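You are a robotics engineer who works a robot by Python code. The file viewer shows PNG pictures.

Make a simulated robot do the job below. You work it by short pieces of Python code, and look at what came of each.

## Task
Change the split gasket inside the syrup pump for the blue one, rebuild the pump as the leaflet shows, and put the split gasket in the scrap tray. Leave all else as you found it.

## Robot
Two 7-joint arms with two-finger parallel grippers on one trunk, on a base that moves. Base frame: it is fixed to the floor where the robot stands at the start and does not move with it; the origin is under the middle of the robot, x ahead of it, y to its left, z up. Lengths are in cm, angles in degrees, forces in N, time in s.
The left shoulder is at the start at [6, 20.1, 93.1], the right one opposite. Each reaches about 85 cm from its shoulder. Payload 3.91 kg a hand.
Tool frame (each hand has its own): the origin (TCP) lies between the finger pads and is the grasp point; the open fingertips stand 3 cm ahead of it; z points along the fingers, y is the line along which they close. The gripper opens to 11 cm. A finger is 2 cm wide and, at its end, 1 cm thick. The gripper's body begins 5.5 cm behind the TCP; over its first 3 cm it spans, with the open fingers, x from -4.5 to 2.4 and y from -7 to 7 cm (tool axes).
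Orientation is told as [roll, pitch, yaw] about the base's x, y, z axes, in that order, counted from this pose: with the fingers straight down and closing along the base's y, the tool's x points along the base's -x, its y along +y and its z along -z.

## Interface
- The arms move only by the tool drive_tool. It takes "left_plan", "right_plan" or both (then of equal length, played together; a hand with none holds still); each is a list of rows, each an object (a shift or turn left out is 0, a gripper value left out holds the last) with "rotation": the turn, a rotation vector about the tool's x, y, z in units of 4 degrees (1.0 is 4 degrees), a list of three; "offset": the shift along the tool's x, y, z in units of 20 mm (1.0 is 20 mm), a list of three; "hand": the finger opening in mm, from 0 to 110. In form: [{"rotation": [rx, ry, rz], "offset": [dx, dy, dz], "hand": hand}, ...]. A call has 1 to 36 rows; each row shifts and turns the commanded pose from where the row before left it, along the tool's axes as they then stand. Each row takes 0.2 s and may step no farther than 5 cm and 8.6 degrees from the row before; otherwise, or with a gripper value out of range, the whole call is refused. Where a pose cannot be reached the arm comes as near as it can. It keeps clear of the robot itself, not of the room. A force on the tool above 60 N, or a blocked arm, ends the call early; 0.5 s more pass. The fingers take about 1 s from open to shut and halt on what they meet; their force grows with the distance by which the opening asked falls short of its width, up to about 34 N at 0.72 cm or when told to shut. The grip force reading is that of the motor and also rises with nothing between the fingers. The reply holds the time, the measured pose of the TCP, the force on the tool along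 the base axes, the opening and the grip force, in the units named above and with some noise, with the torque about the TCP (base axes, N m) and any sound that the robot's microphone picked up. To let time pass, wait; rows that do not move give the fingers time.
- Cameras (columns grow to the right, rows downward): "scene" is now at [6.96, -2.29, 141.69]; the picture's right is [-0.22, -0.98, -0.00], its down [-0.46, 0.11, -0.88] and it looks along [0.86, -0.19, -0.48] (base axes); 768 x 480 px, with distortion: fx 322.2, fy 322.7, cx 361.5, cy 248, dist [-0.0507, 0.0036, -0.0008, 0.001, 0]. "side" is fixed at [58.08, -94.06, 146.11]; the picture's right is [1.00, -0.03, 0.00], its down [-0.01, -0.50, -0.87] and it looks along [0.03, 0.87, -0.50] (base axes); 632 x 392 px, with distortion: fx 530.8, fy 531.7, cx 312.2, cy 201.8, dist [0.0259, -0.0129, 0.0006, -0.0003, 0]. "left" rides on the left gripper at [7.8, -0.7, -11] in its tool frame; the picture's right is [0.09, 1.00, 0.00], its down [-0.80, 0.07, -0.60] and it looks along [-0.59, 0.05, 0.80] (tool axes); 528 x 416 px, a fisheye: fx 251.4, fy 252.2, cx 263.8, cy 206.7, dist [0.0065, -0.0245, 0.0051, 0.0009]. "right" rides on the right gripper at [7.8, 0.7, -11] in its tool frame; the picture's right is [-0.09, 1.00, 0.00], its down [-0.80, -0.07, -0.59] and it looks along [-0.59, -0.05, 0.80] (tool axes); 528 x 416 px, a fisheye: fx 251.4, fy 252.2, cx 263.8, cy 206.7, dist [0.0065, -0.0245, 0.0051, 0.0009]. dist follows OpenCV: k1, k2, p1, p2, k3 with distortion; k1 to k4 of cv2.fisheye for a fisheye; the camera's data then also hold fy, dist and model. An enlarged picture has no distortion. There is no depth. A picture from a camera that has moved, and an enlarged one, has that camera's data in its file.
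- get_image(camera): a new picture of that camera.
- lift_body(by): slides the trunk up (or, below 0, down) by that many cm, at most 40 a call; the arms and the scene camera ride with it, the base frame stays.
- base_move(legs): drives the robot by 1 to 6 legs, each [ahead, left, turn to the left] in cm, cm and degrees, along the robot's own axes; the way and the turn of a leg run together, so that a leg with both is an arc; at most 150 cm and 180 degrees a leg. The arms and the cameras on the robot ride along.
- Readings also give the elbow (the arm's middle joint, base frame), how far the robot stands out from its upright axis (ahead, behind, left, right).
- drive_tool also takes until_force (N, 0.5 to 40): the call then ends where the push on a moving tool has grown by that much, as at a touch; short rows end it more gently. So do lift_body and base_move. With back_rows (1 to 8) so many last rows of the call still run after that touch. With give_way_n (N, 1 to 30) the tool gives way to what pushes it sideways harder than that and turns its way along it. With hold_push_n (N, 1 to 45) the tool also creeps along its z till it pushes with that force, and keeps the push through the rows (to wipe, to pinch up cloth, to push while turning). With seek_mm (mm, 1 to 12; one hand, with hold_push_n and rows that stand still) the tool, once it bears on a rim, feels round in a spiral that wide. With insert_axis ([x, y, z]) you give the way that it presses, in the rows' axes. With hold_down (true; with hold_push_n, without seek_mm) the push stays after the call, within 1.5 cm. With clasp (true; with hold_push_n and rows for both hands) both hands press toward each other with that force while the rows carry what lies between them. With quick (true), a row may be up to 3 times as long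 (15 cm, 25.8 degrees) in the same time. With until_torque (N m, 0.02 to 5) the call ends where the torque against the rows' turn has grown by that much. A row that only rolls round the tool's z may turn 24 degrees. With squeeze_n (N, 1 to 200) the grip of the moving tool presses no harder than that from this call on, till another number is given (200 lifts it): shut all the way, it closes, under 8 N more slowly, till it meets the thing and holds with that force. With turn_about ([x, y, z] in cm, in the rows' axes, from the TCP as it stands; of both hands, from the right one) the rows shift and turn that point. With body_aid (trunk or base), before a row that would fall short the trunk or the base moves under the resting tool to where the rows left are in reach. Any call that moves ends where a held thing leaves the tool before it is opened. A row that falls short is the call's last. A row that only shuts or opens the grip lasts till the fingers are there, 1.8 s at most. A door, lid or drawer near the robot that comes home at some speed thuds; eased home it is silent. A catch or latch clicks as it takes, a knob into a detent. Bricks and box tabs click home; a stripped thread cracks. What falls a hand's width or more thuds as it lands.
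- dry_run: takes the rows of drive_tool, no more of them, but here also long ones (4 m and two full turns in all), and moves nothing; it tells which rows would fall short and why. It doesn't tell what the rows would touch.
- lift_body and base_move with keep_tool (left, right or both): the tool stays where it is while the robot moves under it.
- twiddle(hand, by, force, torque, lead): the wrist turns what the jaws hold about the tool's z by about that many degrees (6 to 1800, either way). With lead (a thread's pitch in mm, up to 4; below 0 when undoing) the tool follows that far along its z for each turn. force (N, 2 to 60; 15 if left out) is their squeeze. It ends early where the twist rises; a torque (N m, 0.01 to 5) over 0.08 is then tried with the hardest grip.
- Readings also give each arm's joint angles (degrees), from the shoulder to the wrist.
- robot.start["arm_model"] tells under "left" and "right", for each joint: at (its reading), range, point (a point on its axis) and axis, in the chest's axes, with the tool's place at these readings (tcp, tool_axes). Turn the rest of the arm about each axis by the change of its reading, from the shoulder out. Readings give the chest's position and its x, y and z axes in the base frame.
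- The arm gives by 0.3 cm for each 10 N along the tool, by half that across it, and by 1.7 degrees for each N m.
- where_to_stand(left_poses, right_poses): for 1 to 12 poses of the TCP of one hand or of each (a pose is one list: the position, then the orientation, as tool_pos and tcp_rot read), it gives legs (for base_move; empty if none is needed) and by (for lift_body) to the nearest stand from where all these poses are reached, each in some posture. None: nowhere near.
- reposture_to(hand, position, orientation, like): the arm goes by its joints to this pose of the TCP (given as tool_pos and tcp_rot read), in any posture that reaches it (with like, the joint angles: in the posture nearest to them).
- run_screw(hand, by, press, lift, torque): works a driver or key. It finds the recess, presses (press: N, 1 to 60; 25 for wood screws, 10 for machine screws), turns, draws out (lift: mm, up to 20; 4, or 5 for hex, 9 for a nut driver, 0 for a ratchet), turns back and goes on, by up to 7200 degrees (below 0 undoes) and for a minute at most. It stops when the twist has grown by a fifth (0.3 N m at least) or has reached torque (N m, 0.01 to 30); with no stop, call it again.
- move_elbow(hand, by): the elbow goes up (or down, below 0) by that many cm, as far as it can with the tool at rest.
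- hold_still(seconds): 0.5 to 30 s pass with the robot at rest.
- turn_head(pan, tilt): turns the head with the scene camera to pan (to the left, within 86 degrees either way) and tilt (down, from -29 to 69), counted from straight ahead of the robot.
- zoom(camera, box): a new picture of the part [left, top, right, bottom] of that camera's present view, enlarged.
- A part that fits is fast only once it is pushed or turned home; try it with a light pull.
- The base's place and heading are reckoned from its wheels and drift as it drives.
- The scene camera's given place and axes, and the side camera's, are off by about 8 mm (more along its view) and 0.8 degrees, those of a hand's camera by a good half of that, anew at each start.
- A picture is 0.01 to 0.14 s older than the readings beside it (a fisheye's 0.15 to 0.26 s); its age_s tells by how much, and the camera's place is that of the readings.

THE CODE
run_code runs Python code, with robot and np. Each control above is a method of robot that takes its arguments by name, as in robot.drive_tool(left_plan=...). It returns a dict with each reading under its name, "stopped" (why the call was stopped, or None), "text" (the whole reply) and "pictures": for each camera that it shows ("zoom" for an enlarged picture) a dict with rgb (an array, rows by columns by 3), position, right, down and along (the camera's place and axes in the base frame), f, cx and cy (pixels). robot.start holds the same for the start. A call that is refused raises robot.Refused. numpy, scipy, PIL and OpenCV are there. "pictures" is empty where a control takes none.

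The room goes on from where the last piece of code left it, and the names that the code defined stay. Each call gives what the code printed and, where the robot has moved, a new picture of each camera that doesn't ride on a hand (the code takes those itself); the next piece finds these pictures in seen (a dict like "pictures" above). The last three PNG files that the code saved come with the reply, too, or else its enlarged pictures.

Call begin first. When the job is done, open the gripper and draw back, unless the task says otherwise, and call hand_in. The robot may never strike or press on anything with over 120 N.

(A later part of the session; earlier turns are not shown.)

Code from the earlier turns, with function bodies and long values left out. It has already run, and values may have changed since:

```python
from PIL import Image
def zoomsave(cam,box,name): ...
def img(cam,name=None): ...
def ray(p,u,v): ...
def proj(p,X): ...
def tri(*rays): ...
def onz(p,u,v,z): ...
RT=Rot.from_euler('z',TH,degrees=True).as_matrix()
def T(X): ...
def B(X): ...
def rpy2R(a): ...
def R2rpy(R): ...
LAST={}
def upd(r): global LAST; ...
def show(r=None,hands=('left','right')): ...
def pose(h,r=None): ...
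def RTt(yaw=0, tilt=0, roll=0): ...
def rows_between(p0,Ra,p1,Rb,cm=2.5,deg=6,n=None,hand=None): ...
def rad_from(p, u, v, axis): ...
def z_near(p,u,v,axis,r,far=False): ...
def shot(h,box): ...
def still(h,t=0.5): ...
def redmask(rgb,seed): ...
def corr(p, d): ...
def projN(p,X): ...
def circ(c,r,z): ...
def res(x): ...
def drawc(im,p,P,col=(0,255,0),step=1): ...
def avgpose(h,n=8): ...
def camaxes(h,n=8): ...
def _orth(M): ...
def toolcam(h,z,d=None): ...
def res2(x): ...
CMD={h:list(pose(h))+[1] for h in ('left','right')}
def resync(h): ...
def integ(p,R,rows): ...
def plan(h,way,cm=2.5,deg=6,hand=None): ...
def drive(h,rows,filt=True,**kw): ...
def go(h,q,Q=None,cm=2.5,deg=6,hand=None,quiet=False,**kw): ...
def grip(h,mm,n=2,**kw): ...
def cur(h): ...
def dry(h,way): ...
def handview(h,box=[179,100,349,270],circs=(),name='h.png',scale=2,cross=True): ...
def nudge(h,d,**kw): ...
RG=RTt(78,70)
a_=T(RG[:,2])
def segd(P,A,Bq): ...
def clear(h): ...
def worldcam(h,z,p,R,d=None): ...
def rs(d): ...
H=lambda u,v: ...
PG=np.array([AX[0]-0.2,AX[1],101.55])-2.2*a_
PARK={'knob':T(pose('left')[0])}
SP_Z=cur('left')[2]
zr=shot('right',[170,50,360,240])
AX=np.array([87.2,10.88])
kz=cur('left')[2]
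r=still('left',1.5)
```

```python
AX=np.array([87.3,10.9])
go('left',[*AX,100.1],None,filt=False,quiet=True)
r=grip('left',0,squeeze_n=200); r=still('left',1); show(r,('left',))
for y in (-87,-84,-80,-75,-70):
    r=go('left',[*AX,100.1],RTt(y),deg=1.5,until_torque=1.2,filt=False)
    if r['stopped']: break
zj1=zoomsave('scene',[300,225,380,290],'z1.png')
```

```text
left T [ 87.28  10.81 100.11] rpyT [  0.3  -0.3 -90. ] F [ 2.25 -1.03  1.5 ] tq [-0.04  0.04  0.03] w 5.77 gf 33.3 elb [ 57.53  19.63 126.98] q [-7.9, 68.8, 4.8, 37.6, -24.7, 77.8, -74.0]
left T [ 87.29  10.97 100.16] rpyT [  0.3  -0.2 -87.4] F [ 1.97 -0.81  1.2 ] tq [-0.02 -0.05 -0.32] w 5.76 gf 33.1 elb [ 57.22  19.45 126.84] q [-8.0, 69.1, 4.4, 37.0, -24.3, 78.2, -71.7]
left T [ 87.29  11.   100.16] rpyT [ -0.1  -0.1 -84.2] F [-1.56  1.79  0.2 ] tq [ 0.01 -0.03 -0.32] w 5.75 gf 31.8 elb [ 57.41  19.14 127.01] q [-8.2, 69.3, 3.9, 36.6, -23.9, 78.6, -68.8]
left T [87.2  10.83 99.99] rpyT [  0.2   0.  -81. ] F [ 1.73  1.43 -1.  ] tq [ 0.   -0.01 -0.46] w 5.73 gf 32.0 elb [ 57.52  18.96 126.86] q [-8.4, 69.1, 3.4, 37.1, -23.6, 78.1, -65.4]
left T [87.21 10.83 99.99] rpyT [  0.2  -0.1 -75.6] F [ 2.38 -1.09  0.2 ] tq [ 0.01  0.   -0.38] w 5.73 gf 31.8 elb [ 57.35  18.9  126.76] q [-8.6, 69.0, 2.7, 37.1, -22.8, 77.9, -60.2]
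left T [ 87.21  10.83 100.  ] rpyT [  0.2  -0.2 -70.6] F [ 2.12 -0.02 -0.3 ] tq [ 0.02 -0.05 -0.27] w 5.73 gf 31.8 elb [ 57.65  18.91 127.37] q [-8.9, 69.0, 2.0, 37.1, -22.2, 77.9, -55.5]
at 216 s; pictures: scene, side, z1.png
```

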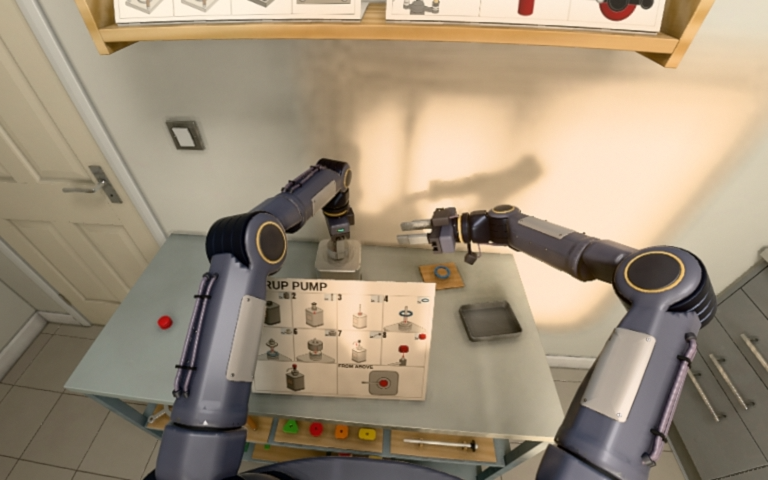

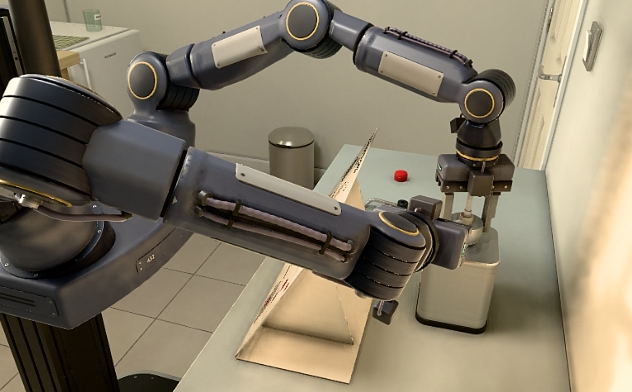

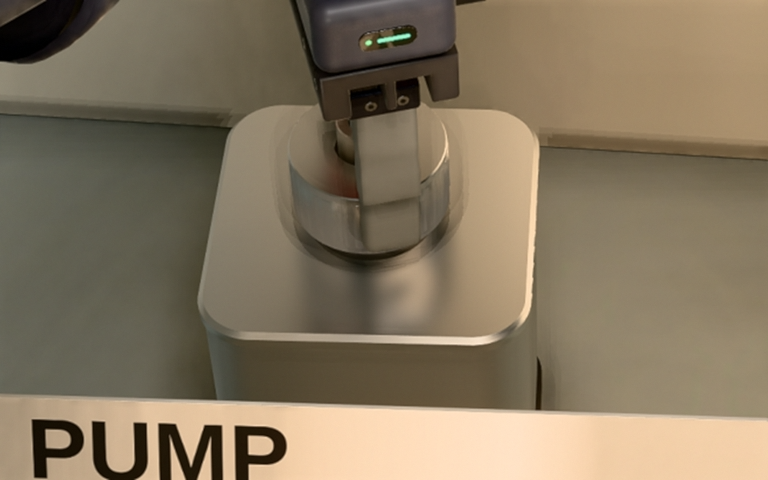

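```python
z0=100.1
for y in range(-45,156,25):
    r=go('left',[*AX,z0+0.3*(y+90)/360],RTt(y),deg=5,until_torque=1.0,filt=False,quiet=True)
    r2=still('left',0.6)
    print(y,T(r['left_tool_pos']),T(r2['left_force']),r['left_wrist_torque'][2],r['left_width'],r['stopped'])
    if r['stopped'] or abs(r2['left_force'][2])>12: break
zr=shot('right',[200,60,330,190]); Image.fromarray(zr['rgb']).save('z1.png')
```

```text
-45 [ 87.24  10.85 100.02] [ 2.75 -0.33  0.2 ] -0.02 5.73 None
-20 [ 87.24  10.87 100.04] [1.79 1.88 0.7 ] -0.04 5.73 None
5 [ 87.39  10.98 100.23] [ 6.19  0.74 -0.6 ] 0.01 5.73 None
30 [ 87.4   11.   100.25] [ 2.05  0.8  -0.1 ] -0.03 5.73 None
55 [ 87.38  11.02 100.27] [2.4  1.03 1.3 ] -0.03 5.73 None
80 [ 87.26  11.07 100.32] [2.61 2.89 2.7 ] -0.03 5.73 None
105 [ 87.22  11.08 100.34] [0.51 3.77 2.5 ] -0.01 5.73 None
130 [ 87.2   11.07 100.36] [2.14 1.47 1.3 ] -0.03 5.73 None
155 [ 87.21  11.08 100.3 ] [-2.2   3.05  4.2 ] -0.03 5.73 None
at 234 s; pictures: scene, side, z1.png
```

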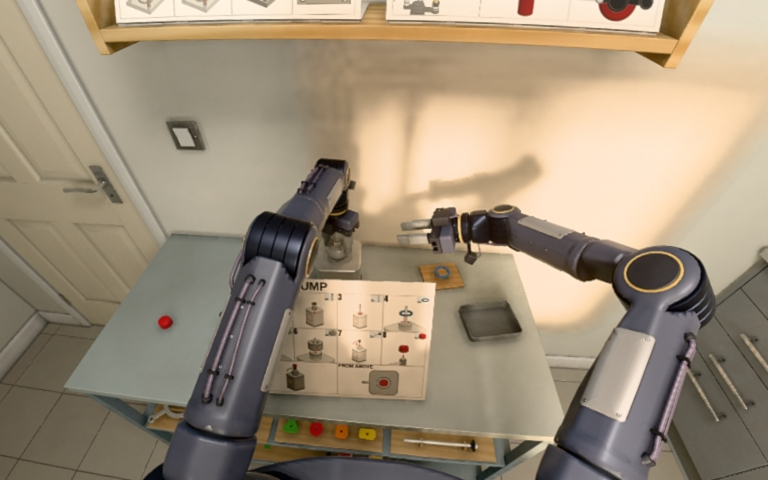

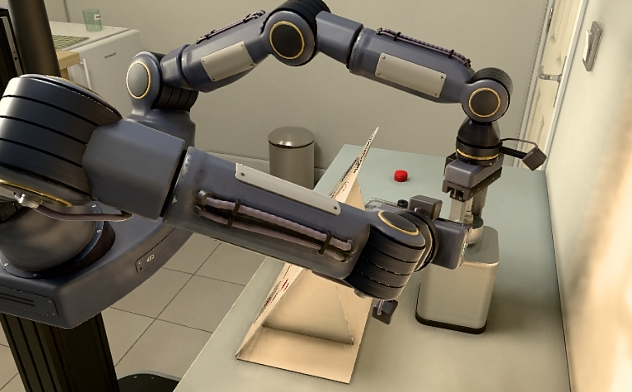

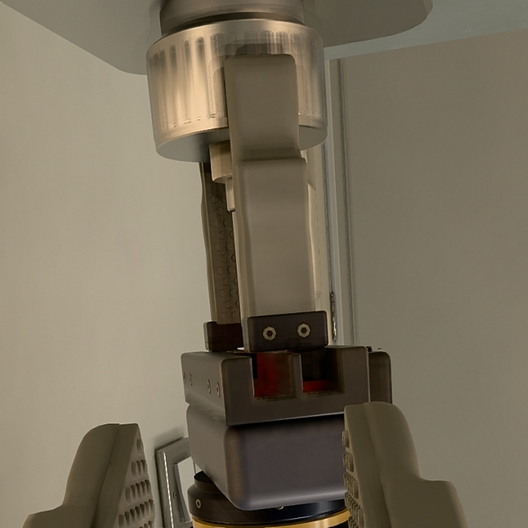

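```python
TURN=245
grip('left',70,n=3)
z0=100.4
go('left',[87.32,10.92,z0],RTt(-150),deg=8,quiet=True)
r=grip('left',0,squeeze_n=30); r=still('left',0.6); show(r,('left',))
for y in range(-120,151,30):
    zz=z0+0.4*(y+150)/360
    r=go('left',[87.32,10.92,zz],RTt(y),deg=6,until_torque=0.6,filt=False,quiet=True)
    r2=still('left',0.6)
    print(y,T(r['left_tool_pos']),T(r2['left_force']),r['left_wrist_torque'][2],r['left_width'],r['stopped'])
    if r['stopped'] or abs(r2['left_force'][2])>12: break
TURN+=y+150
r=nudge('left',[0,0,0.25],cm=0.05,filt=False); r=still('left',0.6); show(r,('left',))
zr=shot('right',[200,60,330,190]); Image.fromarray(zr['rgb']).save('z1.png')
```

```text
>> left hand out of reach, approached as far as the arm can: row 4 (row 4: joint 7 at its end (1 is at the shoulder); short by 0.0 cm and 3.0 degrees)
left T [ 87.42  11.02 100.45] rpyT [   0.4    0.5 -176.2] F [ 2.79 -0.42  0.3 ] tq [-0.03 -0.02  0.  ] w 5.75 gf 28.7 elb [ 56.23   4.5  118.04] q [-26.4, 93.2, -109.5, 38.0, 88.1, 94.8, 171.6]
  >> left hand out of reach, approached as far as the arm can: row 1 (row 1: joint 7 at its end (1 is at the shoulder); short by 0.1 cm and 6.0 degrees)
-120 [ 87.42  11.02 100.45] [ 2.47 -0.11  0.8 ] -0.01 5.75 None
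  >> left hand out of reach, approached as far as the arm can: row 1 (row 1: joint 7 at its end (1 is at the shoulder); short by 0.1 cm and 6.0 degrees)
-90 [ 87.42  11.02 100.45] [ 3.23 -1.43  0.3 ] -0.02 5.75 None
  >> left hand out of reach, approached as far as the arm can: row 1 (row 1: joint 7 at its end (1 is at the shoulder); short by 0.1 cm and 6.0 degrees)
-60 [ 87.4   11.02 100.45] [ 5.7  -1.86 -0.3 ] -0.04 5.75 None
  >> left hand out of reach, approached as far as the arm can: row 1 (row 1: joint 7 at its end (1 is at the shoulder); short by 0.1 cm and 6.0 degrees)
-30 [ 87.39  11.03 100.45] [ 6.15 -1.61  0.2 ] -0.02 5.75 None
  >> left hand out of reach, approached as far as the arm can: row 1 (row 1: joint 7 at its end (1 is at the shoulder); short by 0.1 cm and 6.0 degrees)
0 [ 87.15  10.97 100.42] [ 7.02 -0.46  0.7 ] -0.01 5.75 None
  >> left hand out of reach, approached as far as the arm can: row 1 (row 1: joint 7 at its end (1 is at the shoulder); short by 0.1 cm and 6.0 degrees)
30 [ 87.1   10.97 100.44] [ 6.64 -0.59  0.5 ] 0.0 5.75 None
  >> left hand out of reach, approached as far as the arm can: row 1 (row 1: joint 7 at its end (1 is at the shoulder); short by 0.1 cm and 6.0 degrees)
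60 [ 87.12  10.99 100.36] [ 6.68 -1.    1.6 ] -0.05 5.75 None
  >> left hand out of reach, approached as far as the arm can: row 1 (row 1: joint 7 at its end (1 is at the shoulder); short by 0.0 cm and 6.0 degrees)
90 [ 87.06  10.99 100.38] [ 6.78 -1.92  1.1 ] -0.01 5.75 None
  >> left hand out of reach, approached as far as the arm can: row 1 (row 1: joint 7 at its end (1 is at the shoulder); short by 0.1 cm and 6.0 degrees)
120 [ 86.96  10.93 100.49] [ 7.31 -1.31  0.7 ] -0.06 5.75 None
  >> left hand out of reach, approached as far as the arm can: row 1 (row 1: joint 7 at its end (1 is at the shoulder); short by 0.1 cm and 5.0 degrees)
150 [ 86.95  10.92 100.49] [ 8.1  -0.83  2.9 ] -0.02 5.75 None
  !! off command by [-0.44  0.05 -0.42]
left T [ 86.88  10.97 100.56] rpyT [   0.4    1.2 -174.2] F [ 5.64 -1.67 -1.5 ] tq [ 0.03 -0.17  0.  ] w 5.75 gf 28.8 elb [ 56.23   3.59 117.69] q [-27.8, 94.5, -111.7, 41.7, 90.3, 95.0, 171.9]
left T [ 86.88  10.97 100.56] rpyT [   0.4    1.2 -174.2] F [ 6.3  -1.76 -0.7 ] tq [-0.02 -0.18  0.  ] w 5.75 gf 28.5 elb [ 56.23   3.59 117.69] q [-27.8, 94.5, -111.7, 41.7, 90.3, 95.0, 171.9]
at 253 s; pictures: scene, side, z1.png
```

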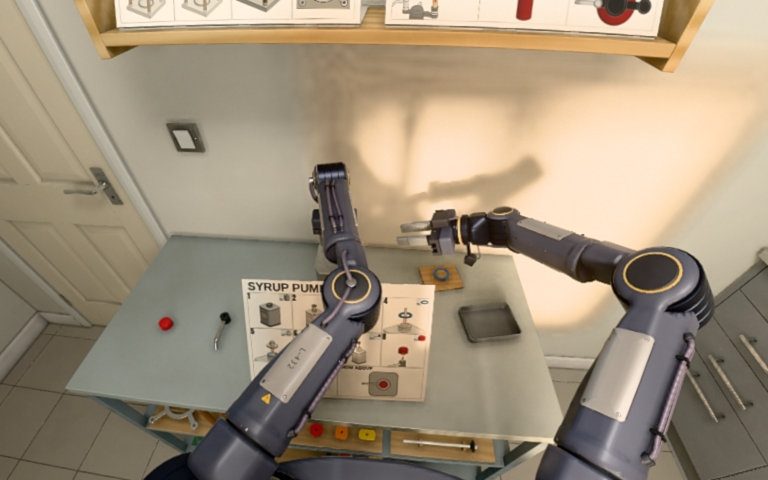

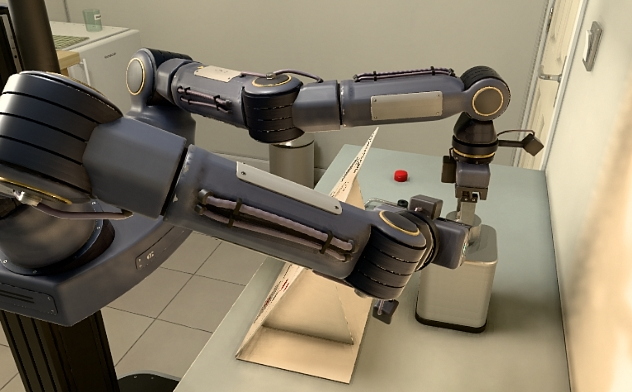

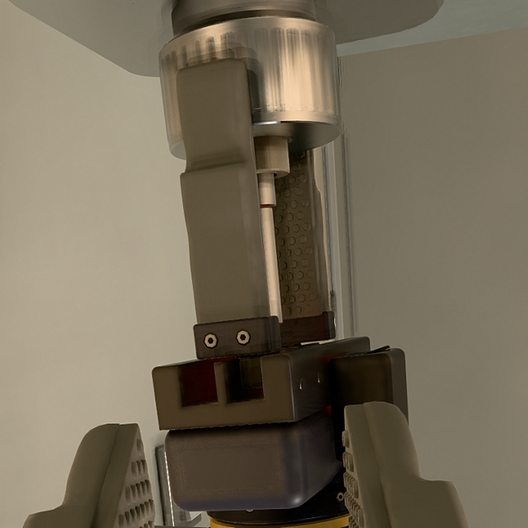

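```python
TURN=247
grip('left',76,n=3); resync('left'); show(None,('left',))
def yawT(h='left'): return R2rpy(RT.T@CMD[h][1])[2]
go('left',[87.0,10.95,101.5],RTt(150),deg=6)
r=upd(robot.move_elbow(hand='left',by=6)); show(r,('left',)); clear('left')
go('left',[87.0,10.95,101.5],RTt(60),deg=6)
r=upd(robot.move_elbow(hand='left',by=8)); show(r,('left',)); clear('left')
go('left',[87.0,10.95,101.5],RTt(0),deg=6); print(LAST['chest position'],LAST['trunk travel left (down, up)'],LAST['robot x, y, heading'])
kz=cur('left')[2]
hk=handview('left',box=[179,100,349,270],circs=[(2.85,kz-99.0),(1.07,kz-99.95)])
```

```text
!! off command by [-0.48  0.06 -0.41]
left T [ 86.84  10.98 100.57] rpyT [   0.3    1.3 -174.2] F [ 0.7 -0.5 -0.6] tq [-0.02  0.03  0.02] w 7.59 gf 0.0 elb [ 56.23   3.59 117.69] q [-27.8, 94.5, -111.6, 41.5, 90.2, 94.9, 172.0]
left T [ 86.88  11.01 101.38] rpyT [  0.6  -0.5 150. ] F [ 0.5  0.7 -0.9] tq [ 0.03  0.06 -0.02] w 7.59 gf 0.0 elb [ 56.13   4.52 118.59] q [-26.3, 92.6, -110.6, 37.5, 88.3, 97.1, 138.2]
left T [ 86.86  11.02 101.38] rpyT [  0.5  -0.5 150. ] F [0.03 0.85 0.2 ] tq [-0.05 -0.01  0.01] w 7.59 gf 0.1 elb [ 56.13   5.97 123.56] q [-27.4, 84.0, -83.6, 37.7, 61.6, 87.9, 140.5]
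left wrist [ 87.11  11.09 121.88] elbow [ 56.13   5.97 123.56] cam [ 94.1    7.76 112.3 ] | leaflet dist: forearm 15.6 hand 18.4 cam 25.9
left T [ 86.87  10.99 101.37] rpyT [ 0.2  0.1 59.8] F [ 0.16 -0.16 -0.6 ] tq [-0.03 -0.01  0.02] w 7.59 gf 0.0 elb [ 55.7    7.12 125.53] q [-26.9, 80.3, -72.1, 38.0, 50.0, 84.0, 52.6]
left T [ 86.97  10.91 101.27] rpyT [ 0.1  0.  60. ] F [-0.6   0.22 -0.4 ] tq [ 0.02 -0.   -0.01] w 7.59 gf 0.0 elb [ 56.38  12.82 128.74] q [-20.0, 71.1, -34.9, 38.2, 13.1, 77.3, 63.4]
left wrist [ 87.    10.89 121.77] elbow [ 56.38  12.82 128.74] cam [ 83.7    3.8  112.27] | leaflet dist: forearm 18.2 hand 18.4 cam 15.7
left T [ 86.82  10.99 101.31] rpyT [-0.1 -0.1 -0.1] F [0.91 1.05 0.6 ] tq [-0.01 -0.   -0.03] w 7.59 gf 0.0 elb [ 56.43  14.62 129.36] q [-17.4, 69.3, -25.2, 38.9, 3.7, 76.3, 6.6]
[19.09, -7.28, 114.75] [-59.2, -0.2] [18.91, -6.71, -19.0]
at 266 s; pictures: scene, side, h.png
```

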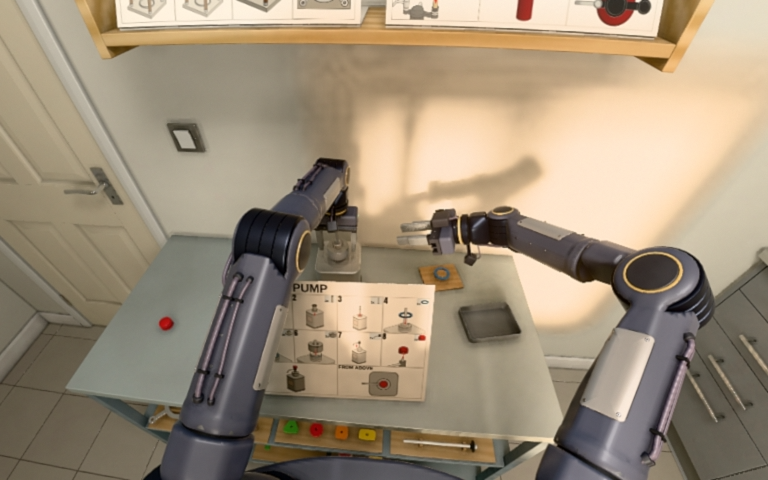

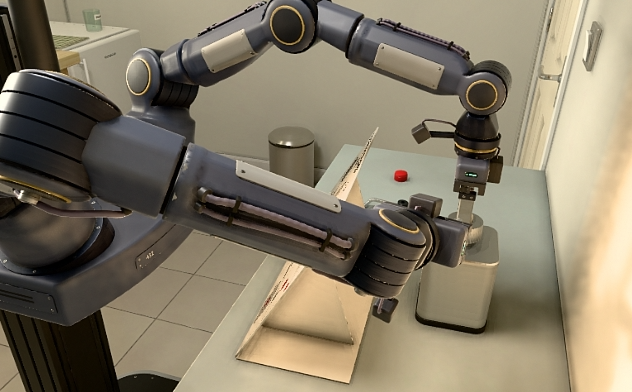

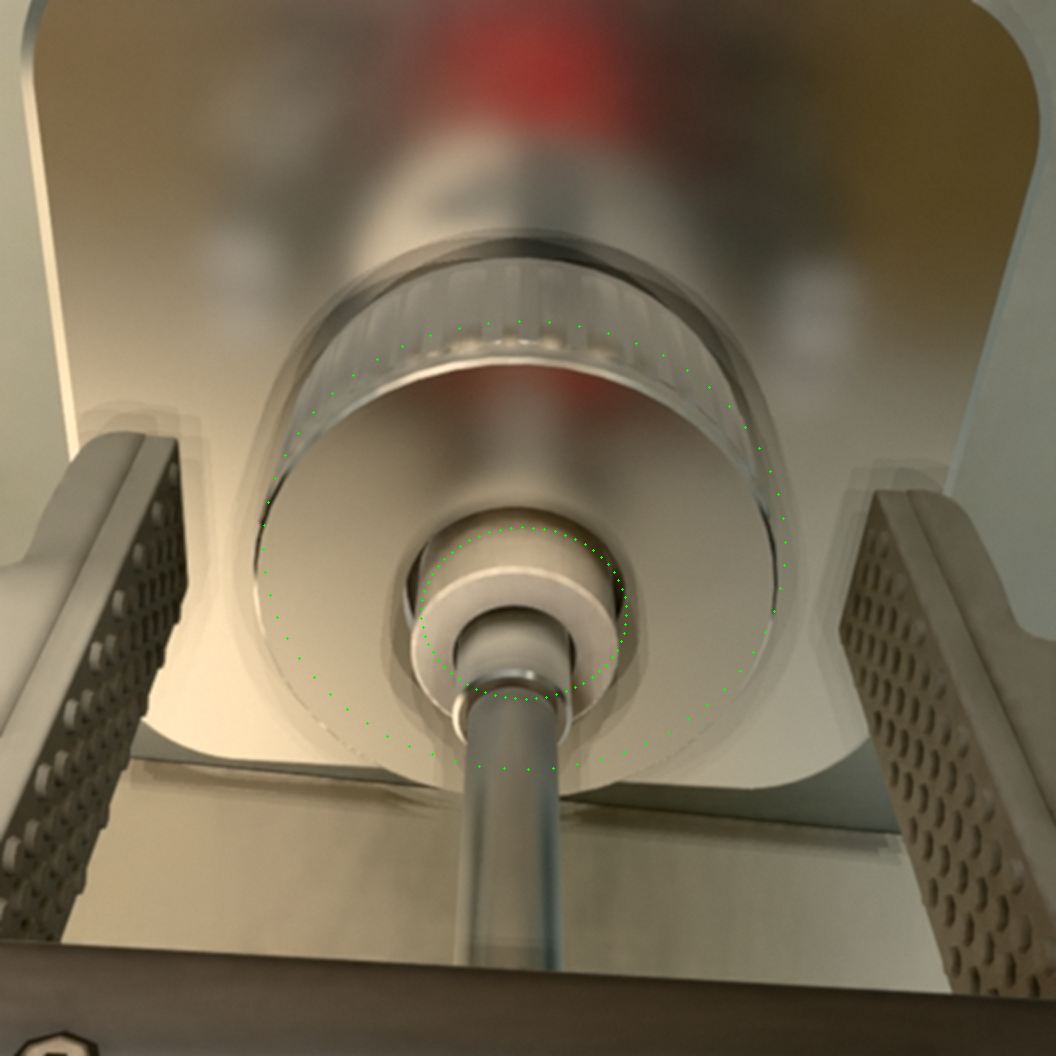

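```python
def spin(h,y1,q=None,deg=8,**kw):
    y0=yawT(h); p0=cur(h); q=p0 if q is None else np.array(q,float)
    n=int(max(1,np.ceil(abs(y1-y0)/deg))); way=[(p0+(q-p0)*(i+1)/n,RTt(y0+(y1-y0)*(i+1)/n)) for i in range(n)]
    rows=plan(h,way,cm=5,deg=24)
    while rows:
        r=drive(h,rows[:36],**kw); rows=rows[36:]
        if r['stopped'] or 'out of reach' in r['text']: break
    return r
z0=100.4
go('left',[*AX,z0],RTt(0),cm=0.5)
spin('left',-150,deg=12); show(None,('left',))
r=grip('left',0,squeeze_n=30); r=still('left',0.6); show(r,('left',))
def unscrew(z0,y0,y1,pitch=0.4,step=50):
    global TURN
    y=y0
    while y<y1:
        yn=min(y+step,y1)
        r=spin('left',yn,[*AX,z0+pitch*(yn-y0)/360],deg=7,until_torque=0.6,filt=False); TURN+=yn-y; y=yn
        r2=still('left',0.6)
        print(y,TURN,T(r['left_tool_pos']),T(r2['left_force']),r['left_wrist_torque'][2],r['left_width'],r['stopped'])
        if r['stopped'] or np.linalg.norm(r2['left_force'])>9: break
unscrew(z0,-150,140)
r=nudge('left',[0,0,0.25],cm=0.05,filt=False,quiet=True); r=still('left',0.6); show(r,('left',))
zr=shot('right',[200,60,330,190]); Image.fromarray(zr['rgb']).save('z1.png')
```

```text
left T [ 87.15  10.79 100.3 ] rpyT [ 0.  -0.1  0.1] F [-0.82 -0.07 -0.6 ] tq [ 0.01 -0.01  0.01] w 7.59 gf 0.1 elb [ 56.48  14.42 128.29] q [-16.8, 70.8, -25.0, 37.6, 3.8, 76.0, 6.8]
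left T [ 87.31  11.01 100.2 ] rpyT [  -0.3   -0.2 -149.9] F [ 0.12  0.57 -0.3 ] tq [ 0.01 -0.02 -0.02] w 7.59 gf 0.0 elb [ 57.54  18.43 127.78] q [-9.7, 69.7, -1.6, 36.8, -18.9, 77.5, -135.9]
left T [ 87.3   10.88 100.19] rpyT [   0.1    0.  -149.9] F [ 0.96 -1.89 -0.2 ] tq [-0.05 -0.04 -0.04] w 5.75 gf 28.6 elb [ 57.25  18.24 127.87] q [-9.6, 69.3, -1.4, 37.5, -18.8, 76.9, -135.8]
-100 297 [ 87.31  10.88 100.23] [ 2.57 -1.34 -3.  ] -0.06 5.75 None
-50 347 [ 87.22  10.84 100.24] [-1.96 -0.77 -3.6 ] -0.03 5.75 None
0 397 [ 87.23  10.84 100.29] [ 0.68  2.03 -7.2 ] -0.02 5.75 None
50 447 [ 87.29  10.97 100.48] [ 1.91 -1.25 -6.6 ] -0.04 5.75 None
100 497 [ 87.28  10.98 100.52] [ 0.27  1.99 -6.2 ] -0.02 5.75 None
140 537 [ 87.35  10.94 100.67] [  1.39  -0.37 -10.9 ] 0.0 5.75 None
left T [ 87.35  10.95 100.67] rpyT [  0.1   0.  140.2] F [  0.99  -1.35 -12.9 ] tq [-0.   -0.09  0.03] w 5.75 gf 28.5 elb [ 56.05  11.18 127.6 ] q [-21.8, 73.8, -44.4, 37.7, 22.9, 77.6, 140.6]
at 289 s; pictures: scene, side, z1.png
```

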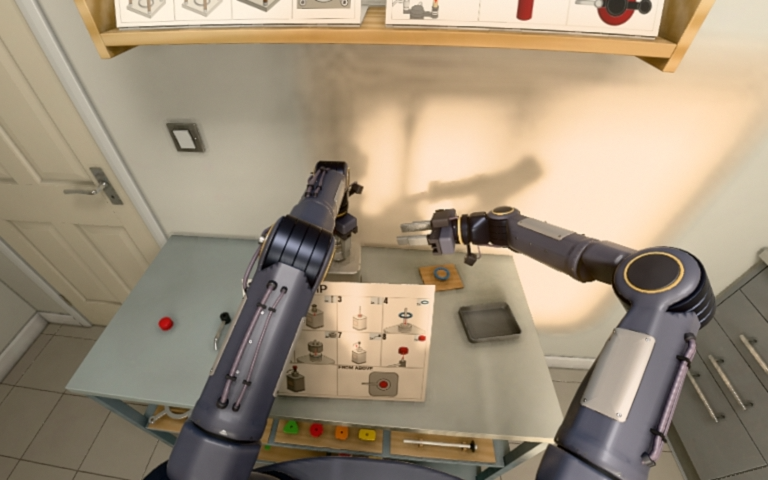

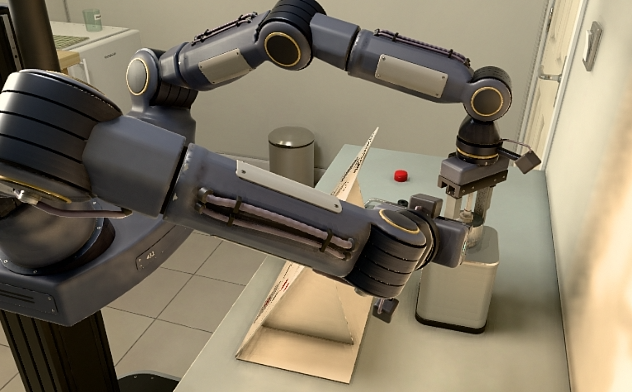

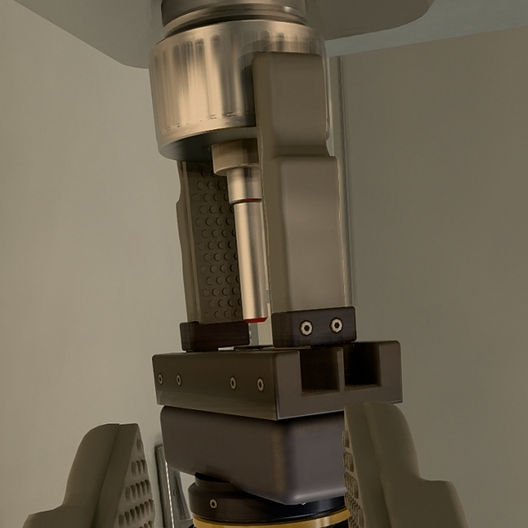

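```python
nudge('left',[0,0,-0.45],cm=0.1,filt=False)
grip('left',72,n=3)
spin('left',-150,[*AX,100.5],deg=12); show(None,('left',))
r=grip('left',0,squeeze_n=30); r=still('left',0.6); show(r,('left',))
def unscrew(y1,pitch=0.3,step=30,Ft=-3):
    global TURN
    y=yawT(); z=cur('left')[2]; zs=z; ys=y; F=0
    while y<y1-1:
        yn=min(y+step,y1); z+=pitch*(yn-y)/360+np.clip((F-Ft)*0.02,-0.1,0.08)
        r=spin('left',yn,[*AX,z],deg=7,until_torque=0.6,filt=False); TURN+=yn-y; y=yn
        r2=still('left',0.6); F=r2['left_force'][2]
        print(round(y),round(TURN),round(z,2),T(r['left_tool_pos']),T(r2['left_force']),r['left_wrist_torque'][2],r['left_width'],r['stopped'])
        if r['stopped'] or np.linalg.norm(r2['left_force'])>11: break
        if z-zs>pitch*(y-ys)/360+0.45: print('seems free'); break
unscrew(130)
zr=shot('right',[200,60,330,190]); Image.fromarray(zr['rgb']).save('z1.png')
```

```text
left T [ 87.35  10.95 100.67] rpyT [  0.1   0.  140.2] F [-2.62 -0.05 -4.8 ] tq [-0.    0.03  0.02] w 5.75 gf 28.9 elb [ 56.44  11.39 127.59] q [-21.6, 74.1, -44.3, 36.9, 22.9, 78.0, 140.7]
left T [ 87.15  10.86 100.63] rpyT [   0.1    0.2 -149.6] F [ 0.73 -0.28 -0.4 ] tq [ 0.01 -0.01 -0.03] w 7.27 gf 0.0 elb [ 57.12  18.46 128.03] q [-9.8, 69.2, -1.3, 37.3, -19.1, 77.3, -135.3]
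left T [ 87.38  10.94 100.58] rpyT [  -0.2    0.1 -149.5] F [-3.34  2.35  2.5 ] tq [-0.01 -0.01  0.02] w 5.73 gf 28.4 elb [ 57.38  18.34 127.75] q [-9.8, 69.5, -1.3, 36.6, -19.2, 77.7, -135.4]
-120 567 100.6 [ 87.38  10.95 100.6 ] [-2.48  2.01 -0.3 ] -0.03 5.73 None
-90 597 100.68 [ 87.37  10.95 100.63] [-3.24  2.7  -2.  ] -0.04 5.73 None
-60 627 100.73 [ 87.21  10.97 100.68] [-2.77  2.86 -1.2 ] -0.06 5.73 None
-30 657 100.79 [ 87.2   10.96 100.71] [ 4.1   2.24 -1.2 ] -0.04 5.73 None
0 687 100.85 [ 87.22  10.92 100.76] [ 0.52  2.5  -5.1 ] -0.05 5.73 None
30 717 100.83 [ 87.23  10.91 100.78] [ 2.38  2.92 -4.7 ] -0.03 5.73 None
60 747 100.82 [ 87.23  10.91 100.81] [ 1.27  4.02 -2.9 ] -0.03 5.73 None
90 777 100.85 [ 87.22  10.99 100.79] [ 1.07  1.52 -6.5 ] 0.0 5.73 None
120 807 100.81 [ 87.23  10.99 100.82] [-0.05  3.26 -4.4 ] -0.01 5.73 None
130 817 100.79 [ 87.24  10.98 100.82] [ 1.28  2.13 -3.5 ] -0.03 5.73 None
at 319 s; pictures: scene, side, z1.png
```

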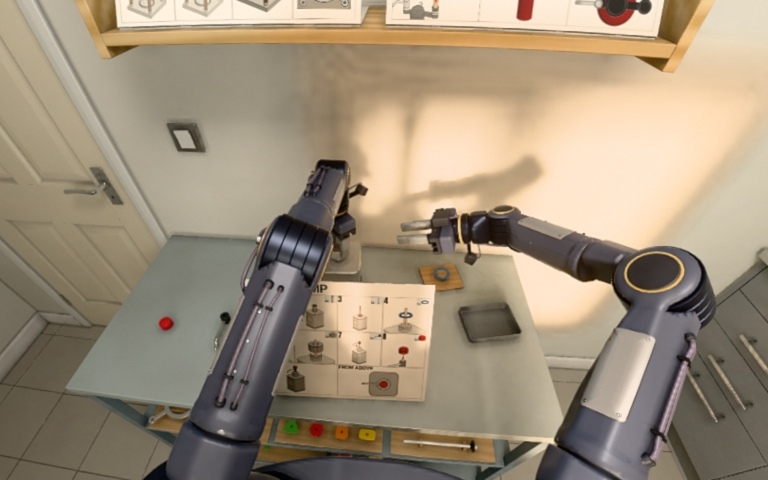

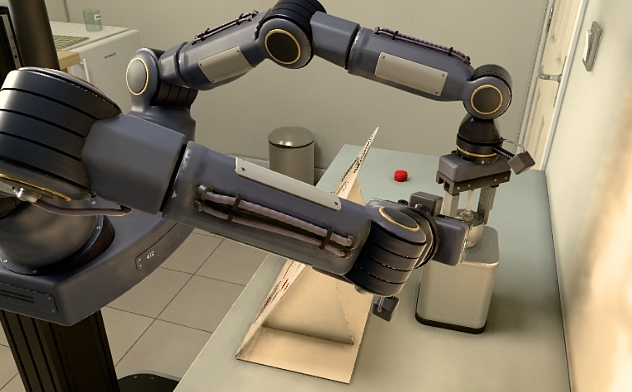

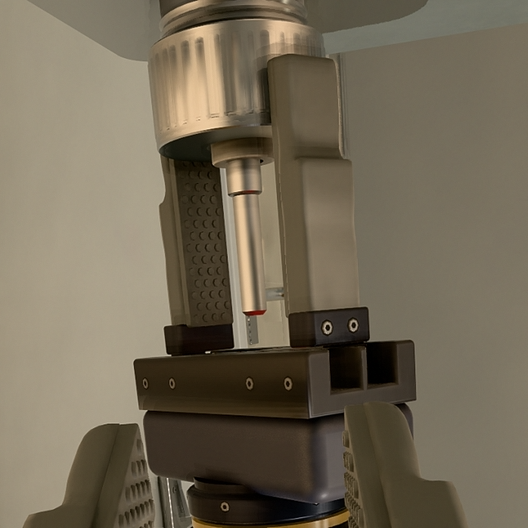

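```python
AX=np.array([87.3,10.93])
grip('left',72,n=3)
spin('left',-150,[*AX,100.7],deg=12)
r=grip('left',0,squeeze_n=30); r=still('left',0.6); show(r,('left',))
unscrew(130)
zr=shot('right',[200,60,330,190]); Image.fromarray(zr['rgb']).save('z1.png')
```

```text
left T [ 87.3   11.   100.86] rpyT [  -0.    -0.2 -149.8] F [-2.9  -1.09 -0.4 ] tq [-0.07 -0.04 -0.01] w 5.76 gf 28.9 elb [ 57.36  18.29 127.92] q [-9.8, 69.3, -1.3, 36.4, -18.9, 78.2, -135.9]
-120 847 100.81 [ 87.31  10.99 100.88] [0.77 3.01 0.2 ] -0.03 5.76 None
-90 877 100.9 [ 87.31  10.99 100.91] [ 0.74  2.47 -1.6 ] -0.07 5.76 None
-60 907 100.96 [ 87.28  10.95 100.91] [ 1.4   3.01 -1.7 ] -0.06 5.76 None
-30 937 101.01 [ 87.28  10.96 100.94] [ 1.52 -1.07 -4.2 ] -0.08 5.76 None
0 967 101.01 [ 87.28  10.96 100.96] [ 2.44 -0.65 -2.  ] -0.03 5.76 None
30 997 101.05 [ 87.25  10.86 101.14] [ 2.04 -1.95 -1.5 ] -0.01 5.76 None
60 1027 101.11 [ 87.25  10.86 101.16] [ 2.57 -1.03 -1.9 ] -0.02 5.76 None
90 1057 101.16 [ 87.24  10.85 101.19] [ 1.28  2.76 -6.3 ] -0.03 5.76 None
120 1087 101.11 [ 87.24  11.01 101.14] [ 2.64  2.48 -5.9 ] 0.0 5.76 None
130 1097 101.07 [ 87.32  10.88 101.24] [ 1.23 -0.21 -0.5 ] -0.01 5.76 None
at 349 s; pictures: scene, side, z1.png
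```

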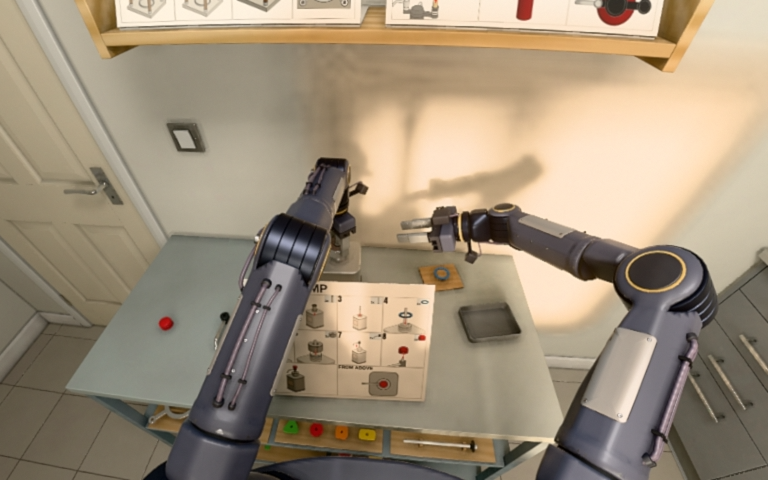

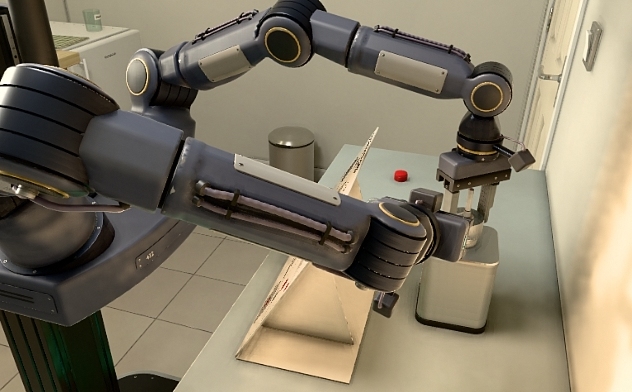

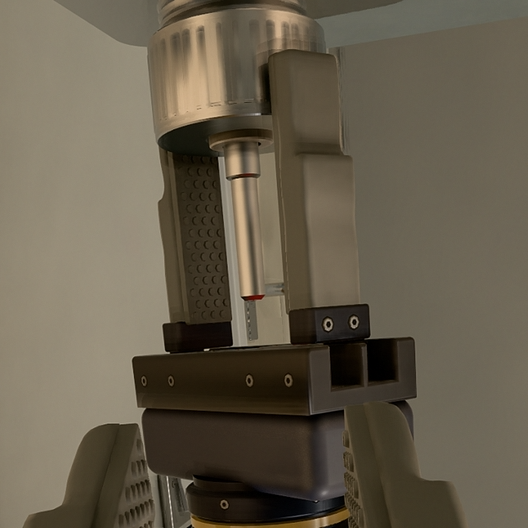

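```python
for i in range(4):
    r=nudge('left',[0,0,0.12],cm=0.06,filt=False,quiet=True); r=still('left',0.6); print(cur('left'),T(r['left_tool_pos']),T(r['left_force']))
    if r['left_force'][2]<-6: break
show(); print(LAST['chest position'], cur('right'))
```

```text
[ 87.3   10.93 101.19] [ 87.3   10.87 101.27] [ 1.95  1.4  -1.5 ]
[ 87.3   10.93 101.31] [ 87.28  10.94 101.42] [ 0.29 -1.17 -0.2 ]
[ 87.3   10.93 101.43] [ 87.3   10.93 101.48] [ 0.06  0.44 -1.1 ]
[ 87.3   10.93 101.55] [ 87.17  10.86 101.66] [-0.35  0.73 -0.4 ]
left T [ 87.17  10.86 101.66] rpyT [ -0.1  -0.2 129.9] F [-0.35  0.73 -0.4 ] tq [-0.04 -0.01  0.  ] w 5.76 gf 29.2 elb [ 56.23  11.91 128.34] q [-21.1, 72.8, -41.3, 36.0, 19.3, 79.2, 131.7]
right T [ 83.18  -7.83 109.38] rpyT [ -0.4 -69.9  78.2] F [-0.13  0.38  0.  ] tq [ 0.01 -0.02  0.  ] w 3.6 gf 0.0 elb [ 52.29 -37.19 129.09] q [21.5, 56.0, 30.6, 70.8, 31.8, 52.1, -104.9]
[18.98, -7.35, 114.8] [ 83.19  -7.77 108.45]
at 354 s; pictures: scene, side
```

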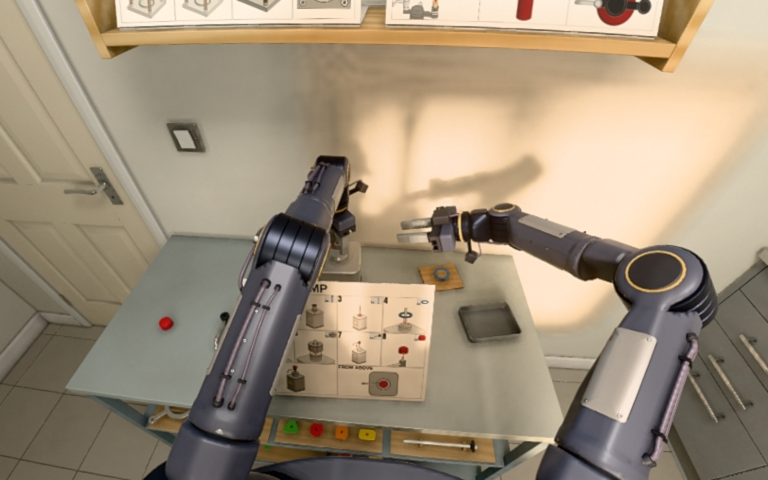

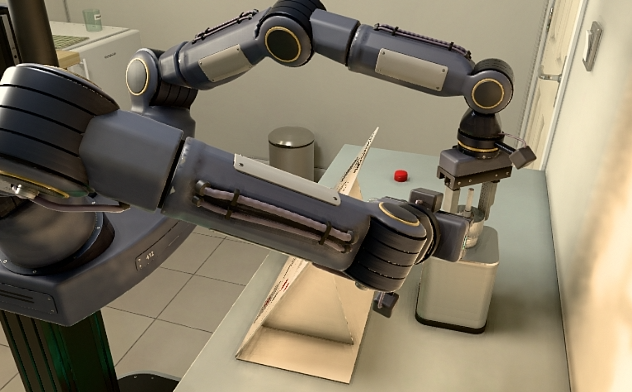

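```python
resync('right')
r=go('left',[*AX,104.5],None,cm=0.25,until_force=4,filt=False)
zr=shot('right',[200,50,330,180]); Image.fromarray(zr['rgb']).resize((1056,1056)).save('z1.png')
```

```text
left T [ 87.21  10.82 104.79] rpyT [ -0.1  -0.1 129.9] F [ 0.1 -0.6 -0.3] tq [-0.   -0.02  0.  ] w 5.76 gf 28.8 elb [ 55.86  12.22 129.1 ] q [-21.5, 71.0, -41.5, 33.9, 18.8, 83.0, 132.2]
at 357 s; pictures: scene, side, z1.png
```

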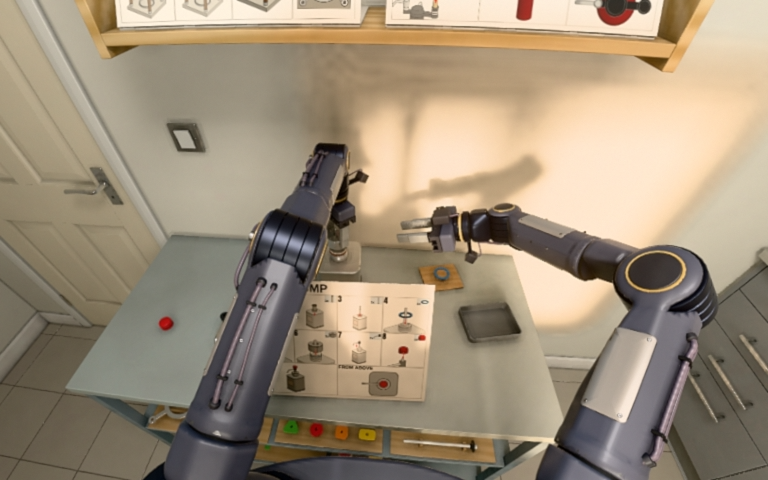

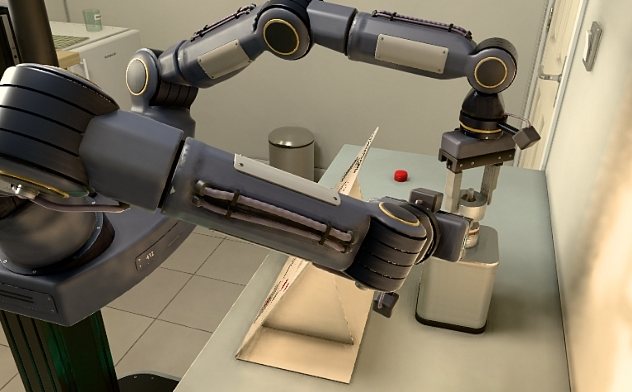

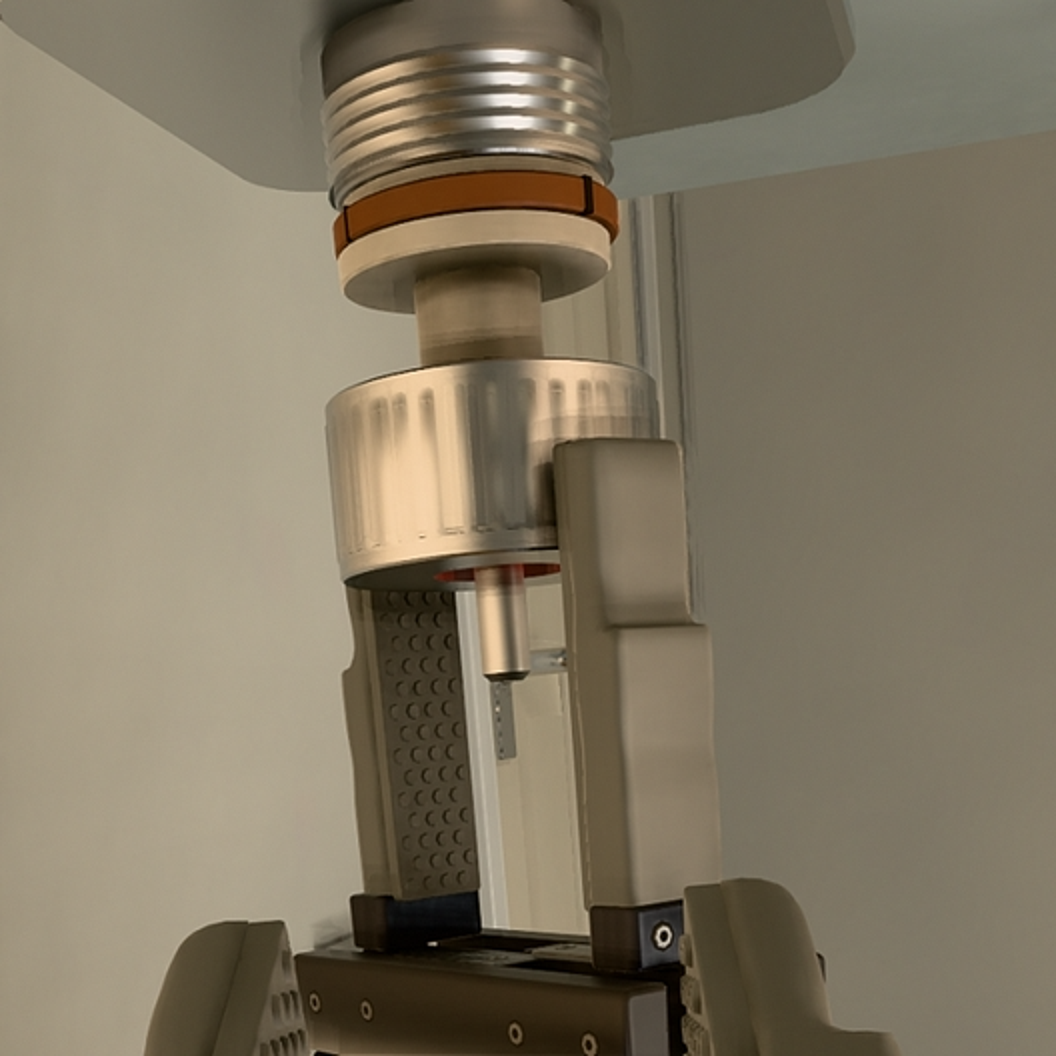

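```python
ZB=zr; ZBpose=pose('right')
r=go('left',[*AX,110.8],None,cm=0.5,until_force=4,filt=False,quiet=True); assert not r['stopped']
zr=shot('right',[200,80,330,210]); Image.fromarray(zr['rgb']).save('z1.png')
r=go('left',[82,12,112.5],None,cm=0.8,until_force=3,quiet=True); assert not r['stopped']
spin('left',0,[80,16,116],deg=10); show(None,('left',))
COL0=handview('left',box=[179,100,349,270],circs=[(2.87,1.55)],scale=1,name='h0.png')
go('left',[62,54,116],RTt(0),cm=3.5,quiet=True)
go('left',[60,54,86],RTt(0),cm=3); clear('left')
r=go('left',[60,54,83.8],None,cm=0.1,until_force=2.5)
COL1=handview('left',box=[179,100,349,270],circs=[(2.87,1.55)],scale=1,name='h1.png')
```

```text
Traceback (most recent call last):
  File "code48", line 5, in <module>
    spin('left',0,[80,16,116],deg=10); show(None,('left',))
    ~~~~^^^^^^^^^^^^^^^^^^^^^^^^^^^^^
  File "code43", line 6, in spin
    r=drive(h,rows[:36],**kw); rows=rows[36:]
  File "code19", line 16, in drive
    r=upd(robot.drive_tool(**{h+'_plan':rows},**kw))
          ~~~~~~~~~~~~~~~~^^^^^^^^^^^^^^^^^^^^^^^^^
Refused: row 1 steps farther than a row can; nothing moved
at 363 s; pictures: scene, side, z1.png
```

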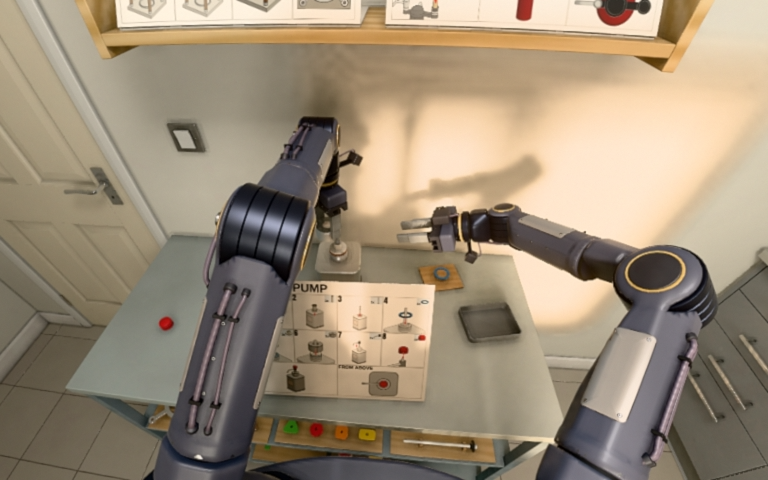

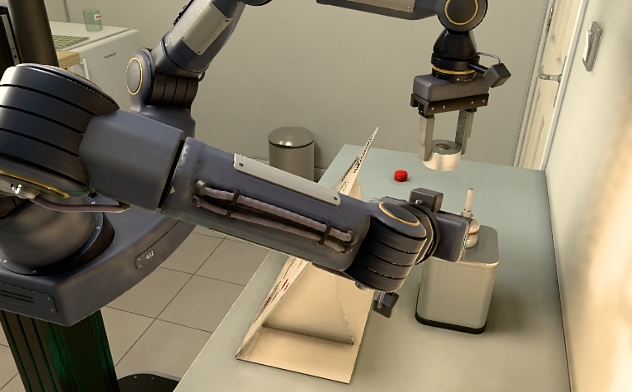

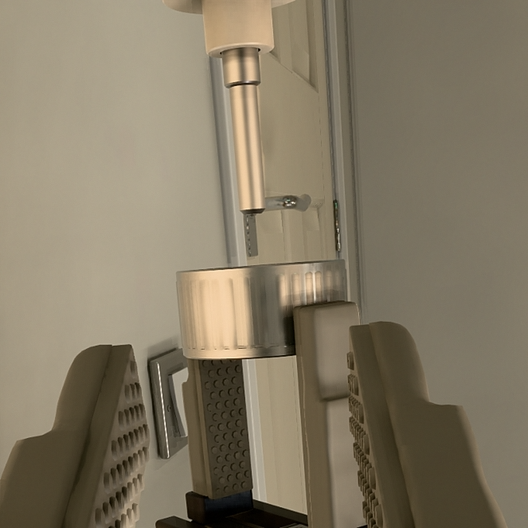

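```python
spin('left',0,[80,16,116],deg=8); show(None,('left',))
COL0=handview('left',box=[179,100,349,270],circs=[(2.87,1.55)],scale=1,name='h0.png')
go('left',[62,54,116],RTt(0),cm=3.5,quiet=True)
go('left',[60,54,86],RTt(0),cm=3); clear('left')
r=go('left',[60,54,83.8],None,cm=0.1,until_force=2.5)
COL1=handview('left',box=[179,100,349,270],circs=[(2.87,1.55)],scale=1,name='h1.png')
```

```text
left T [ 79.82  15.91 115.96] rpyT [ 0.1 -0.2 -0. ] F [ 0.28  0.1  -1.4 ] tq [ 0.01  0.04 -0.06] w 5.76 gf 29.5 elb [ 48.54  19.5  140.31] q [-20.4, 45.1, -20.0, 55.0, -6.0, 83.5, 6.7]
left T [59.91 53.7  85.89] rpyT [-0.  -0.2  0.1] F [ 0.6  -0.22 -1.2 ] tq [-0.01 -0.    0.04] w 5.76 gf 28.9 elb [ 47.35  39.68 131.73] q [32.0, 47.9, -23.0, 83.2, 5.4, 36.4, -49.3]
left wrist [ 59.84  53.7  106.39] elbow [ 47.35  39.68 131.73] cam [52.07 52.99 96.86] | leaflet dist: forearm 24.6 hand 26.0 cam 30.6
  >> stopped in row 18 (left hand): the force on the tool changed by as much as was asked; the commanded pose now lies on the row's line, as far along as the tool got
left T [60.04 53.83 84.47] rpyT [-0.  -0.2  0.1] F [-0.23  0.98 -1.7 ] tq [-0.    0.01 -0.03] w 5.76 gf 29.3 elb [ 48.03  39.99 130.32] q [33.0, 49.8, -22.4, 82.3, 5.6, 35.3, -49.5]
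STOPPED stopped in row 18 (left hand): the force on the tool changed by as much as was asked; the commanded pose now lies on the row's line, as far along as the tool got
at 377 s; pictures: scene, side, h0.png, h1.png
```

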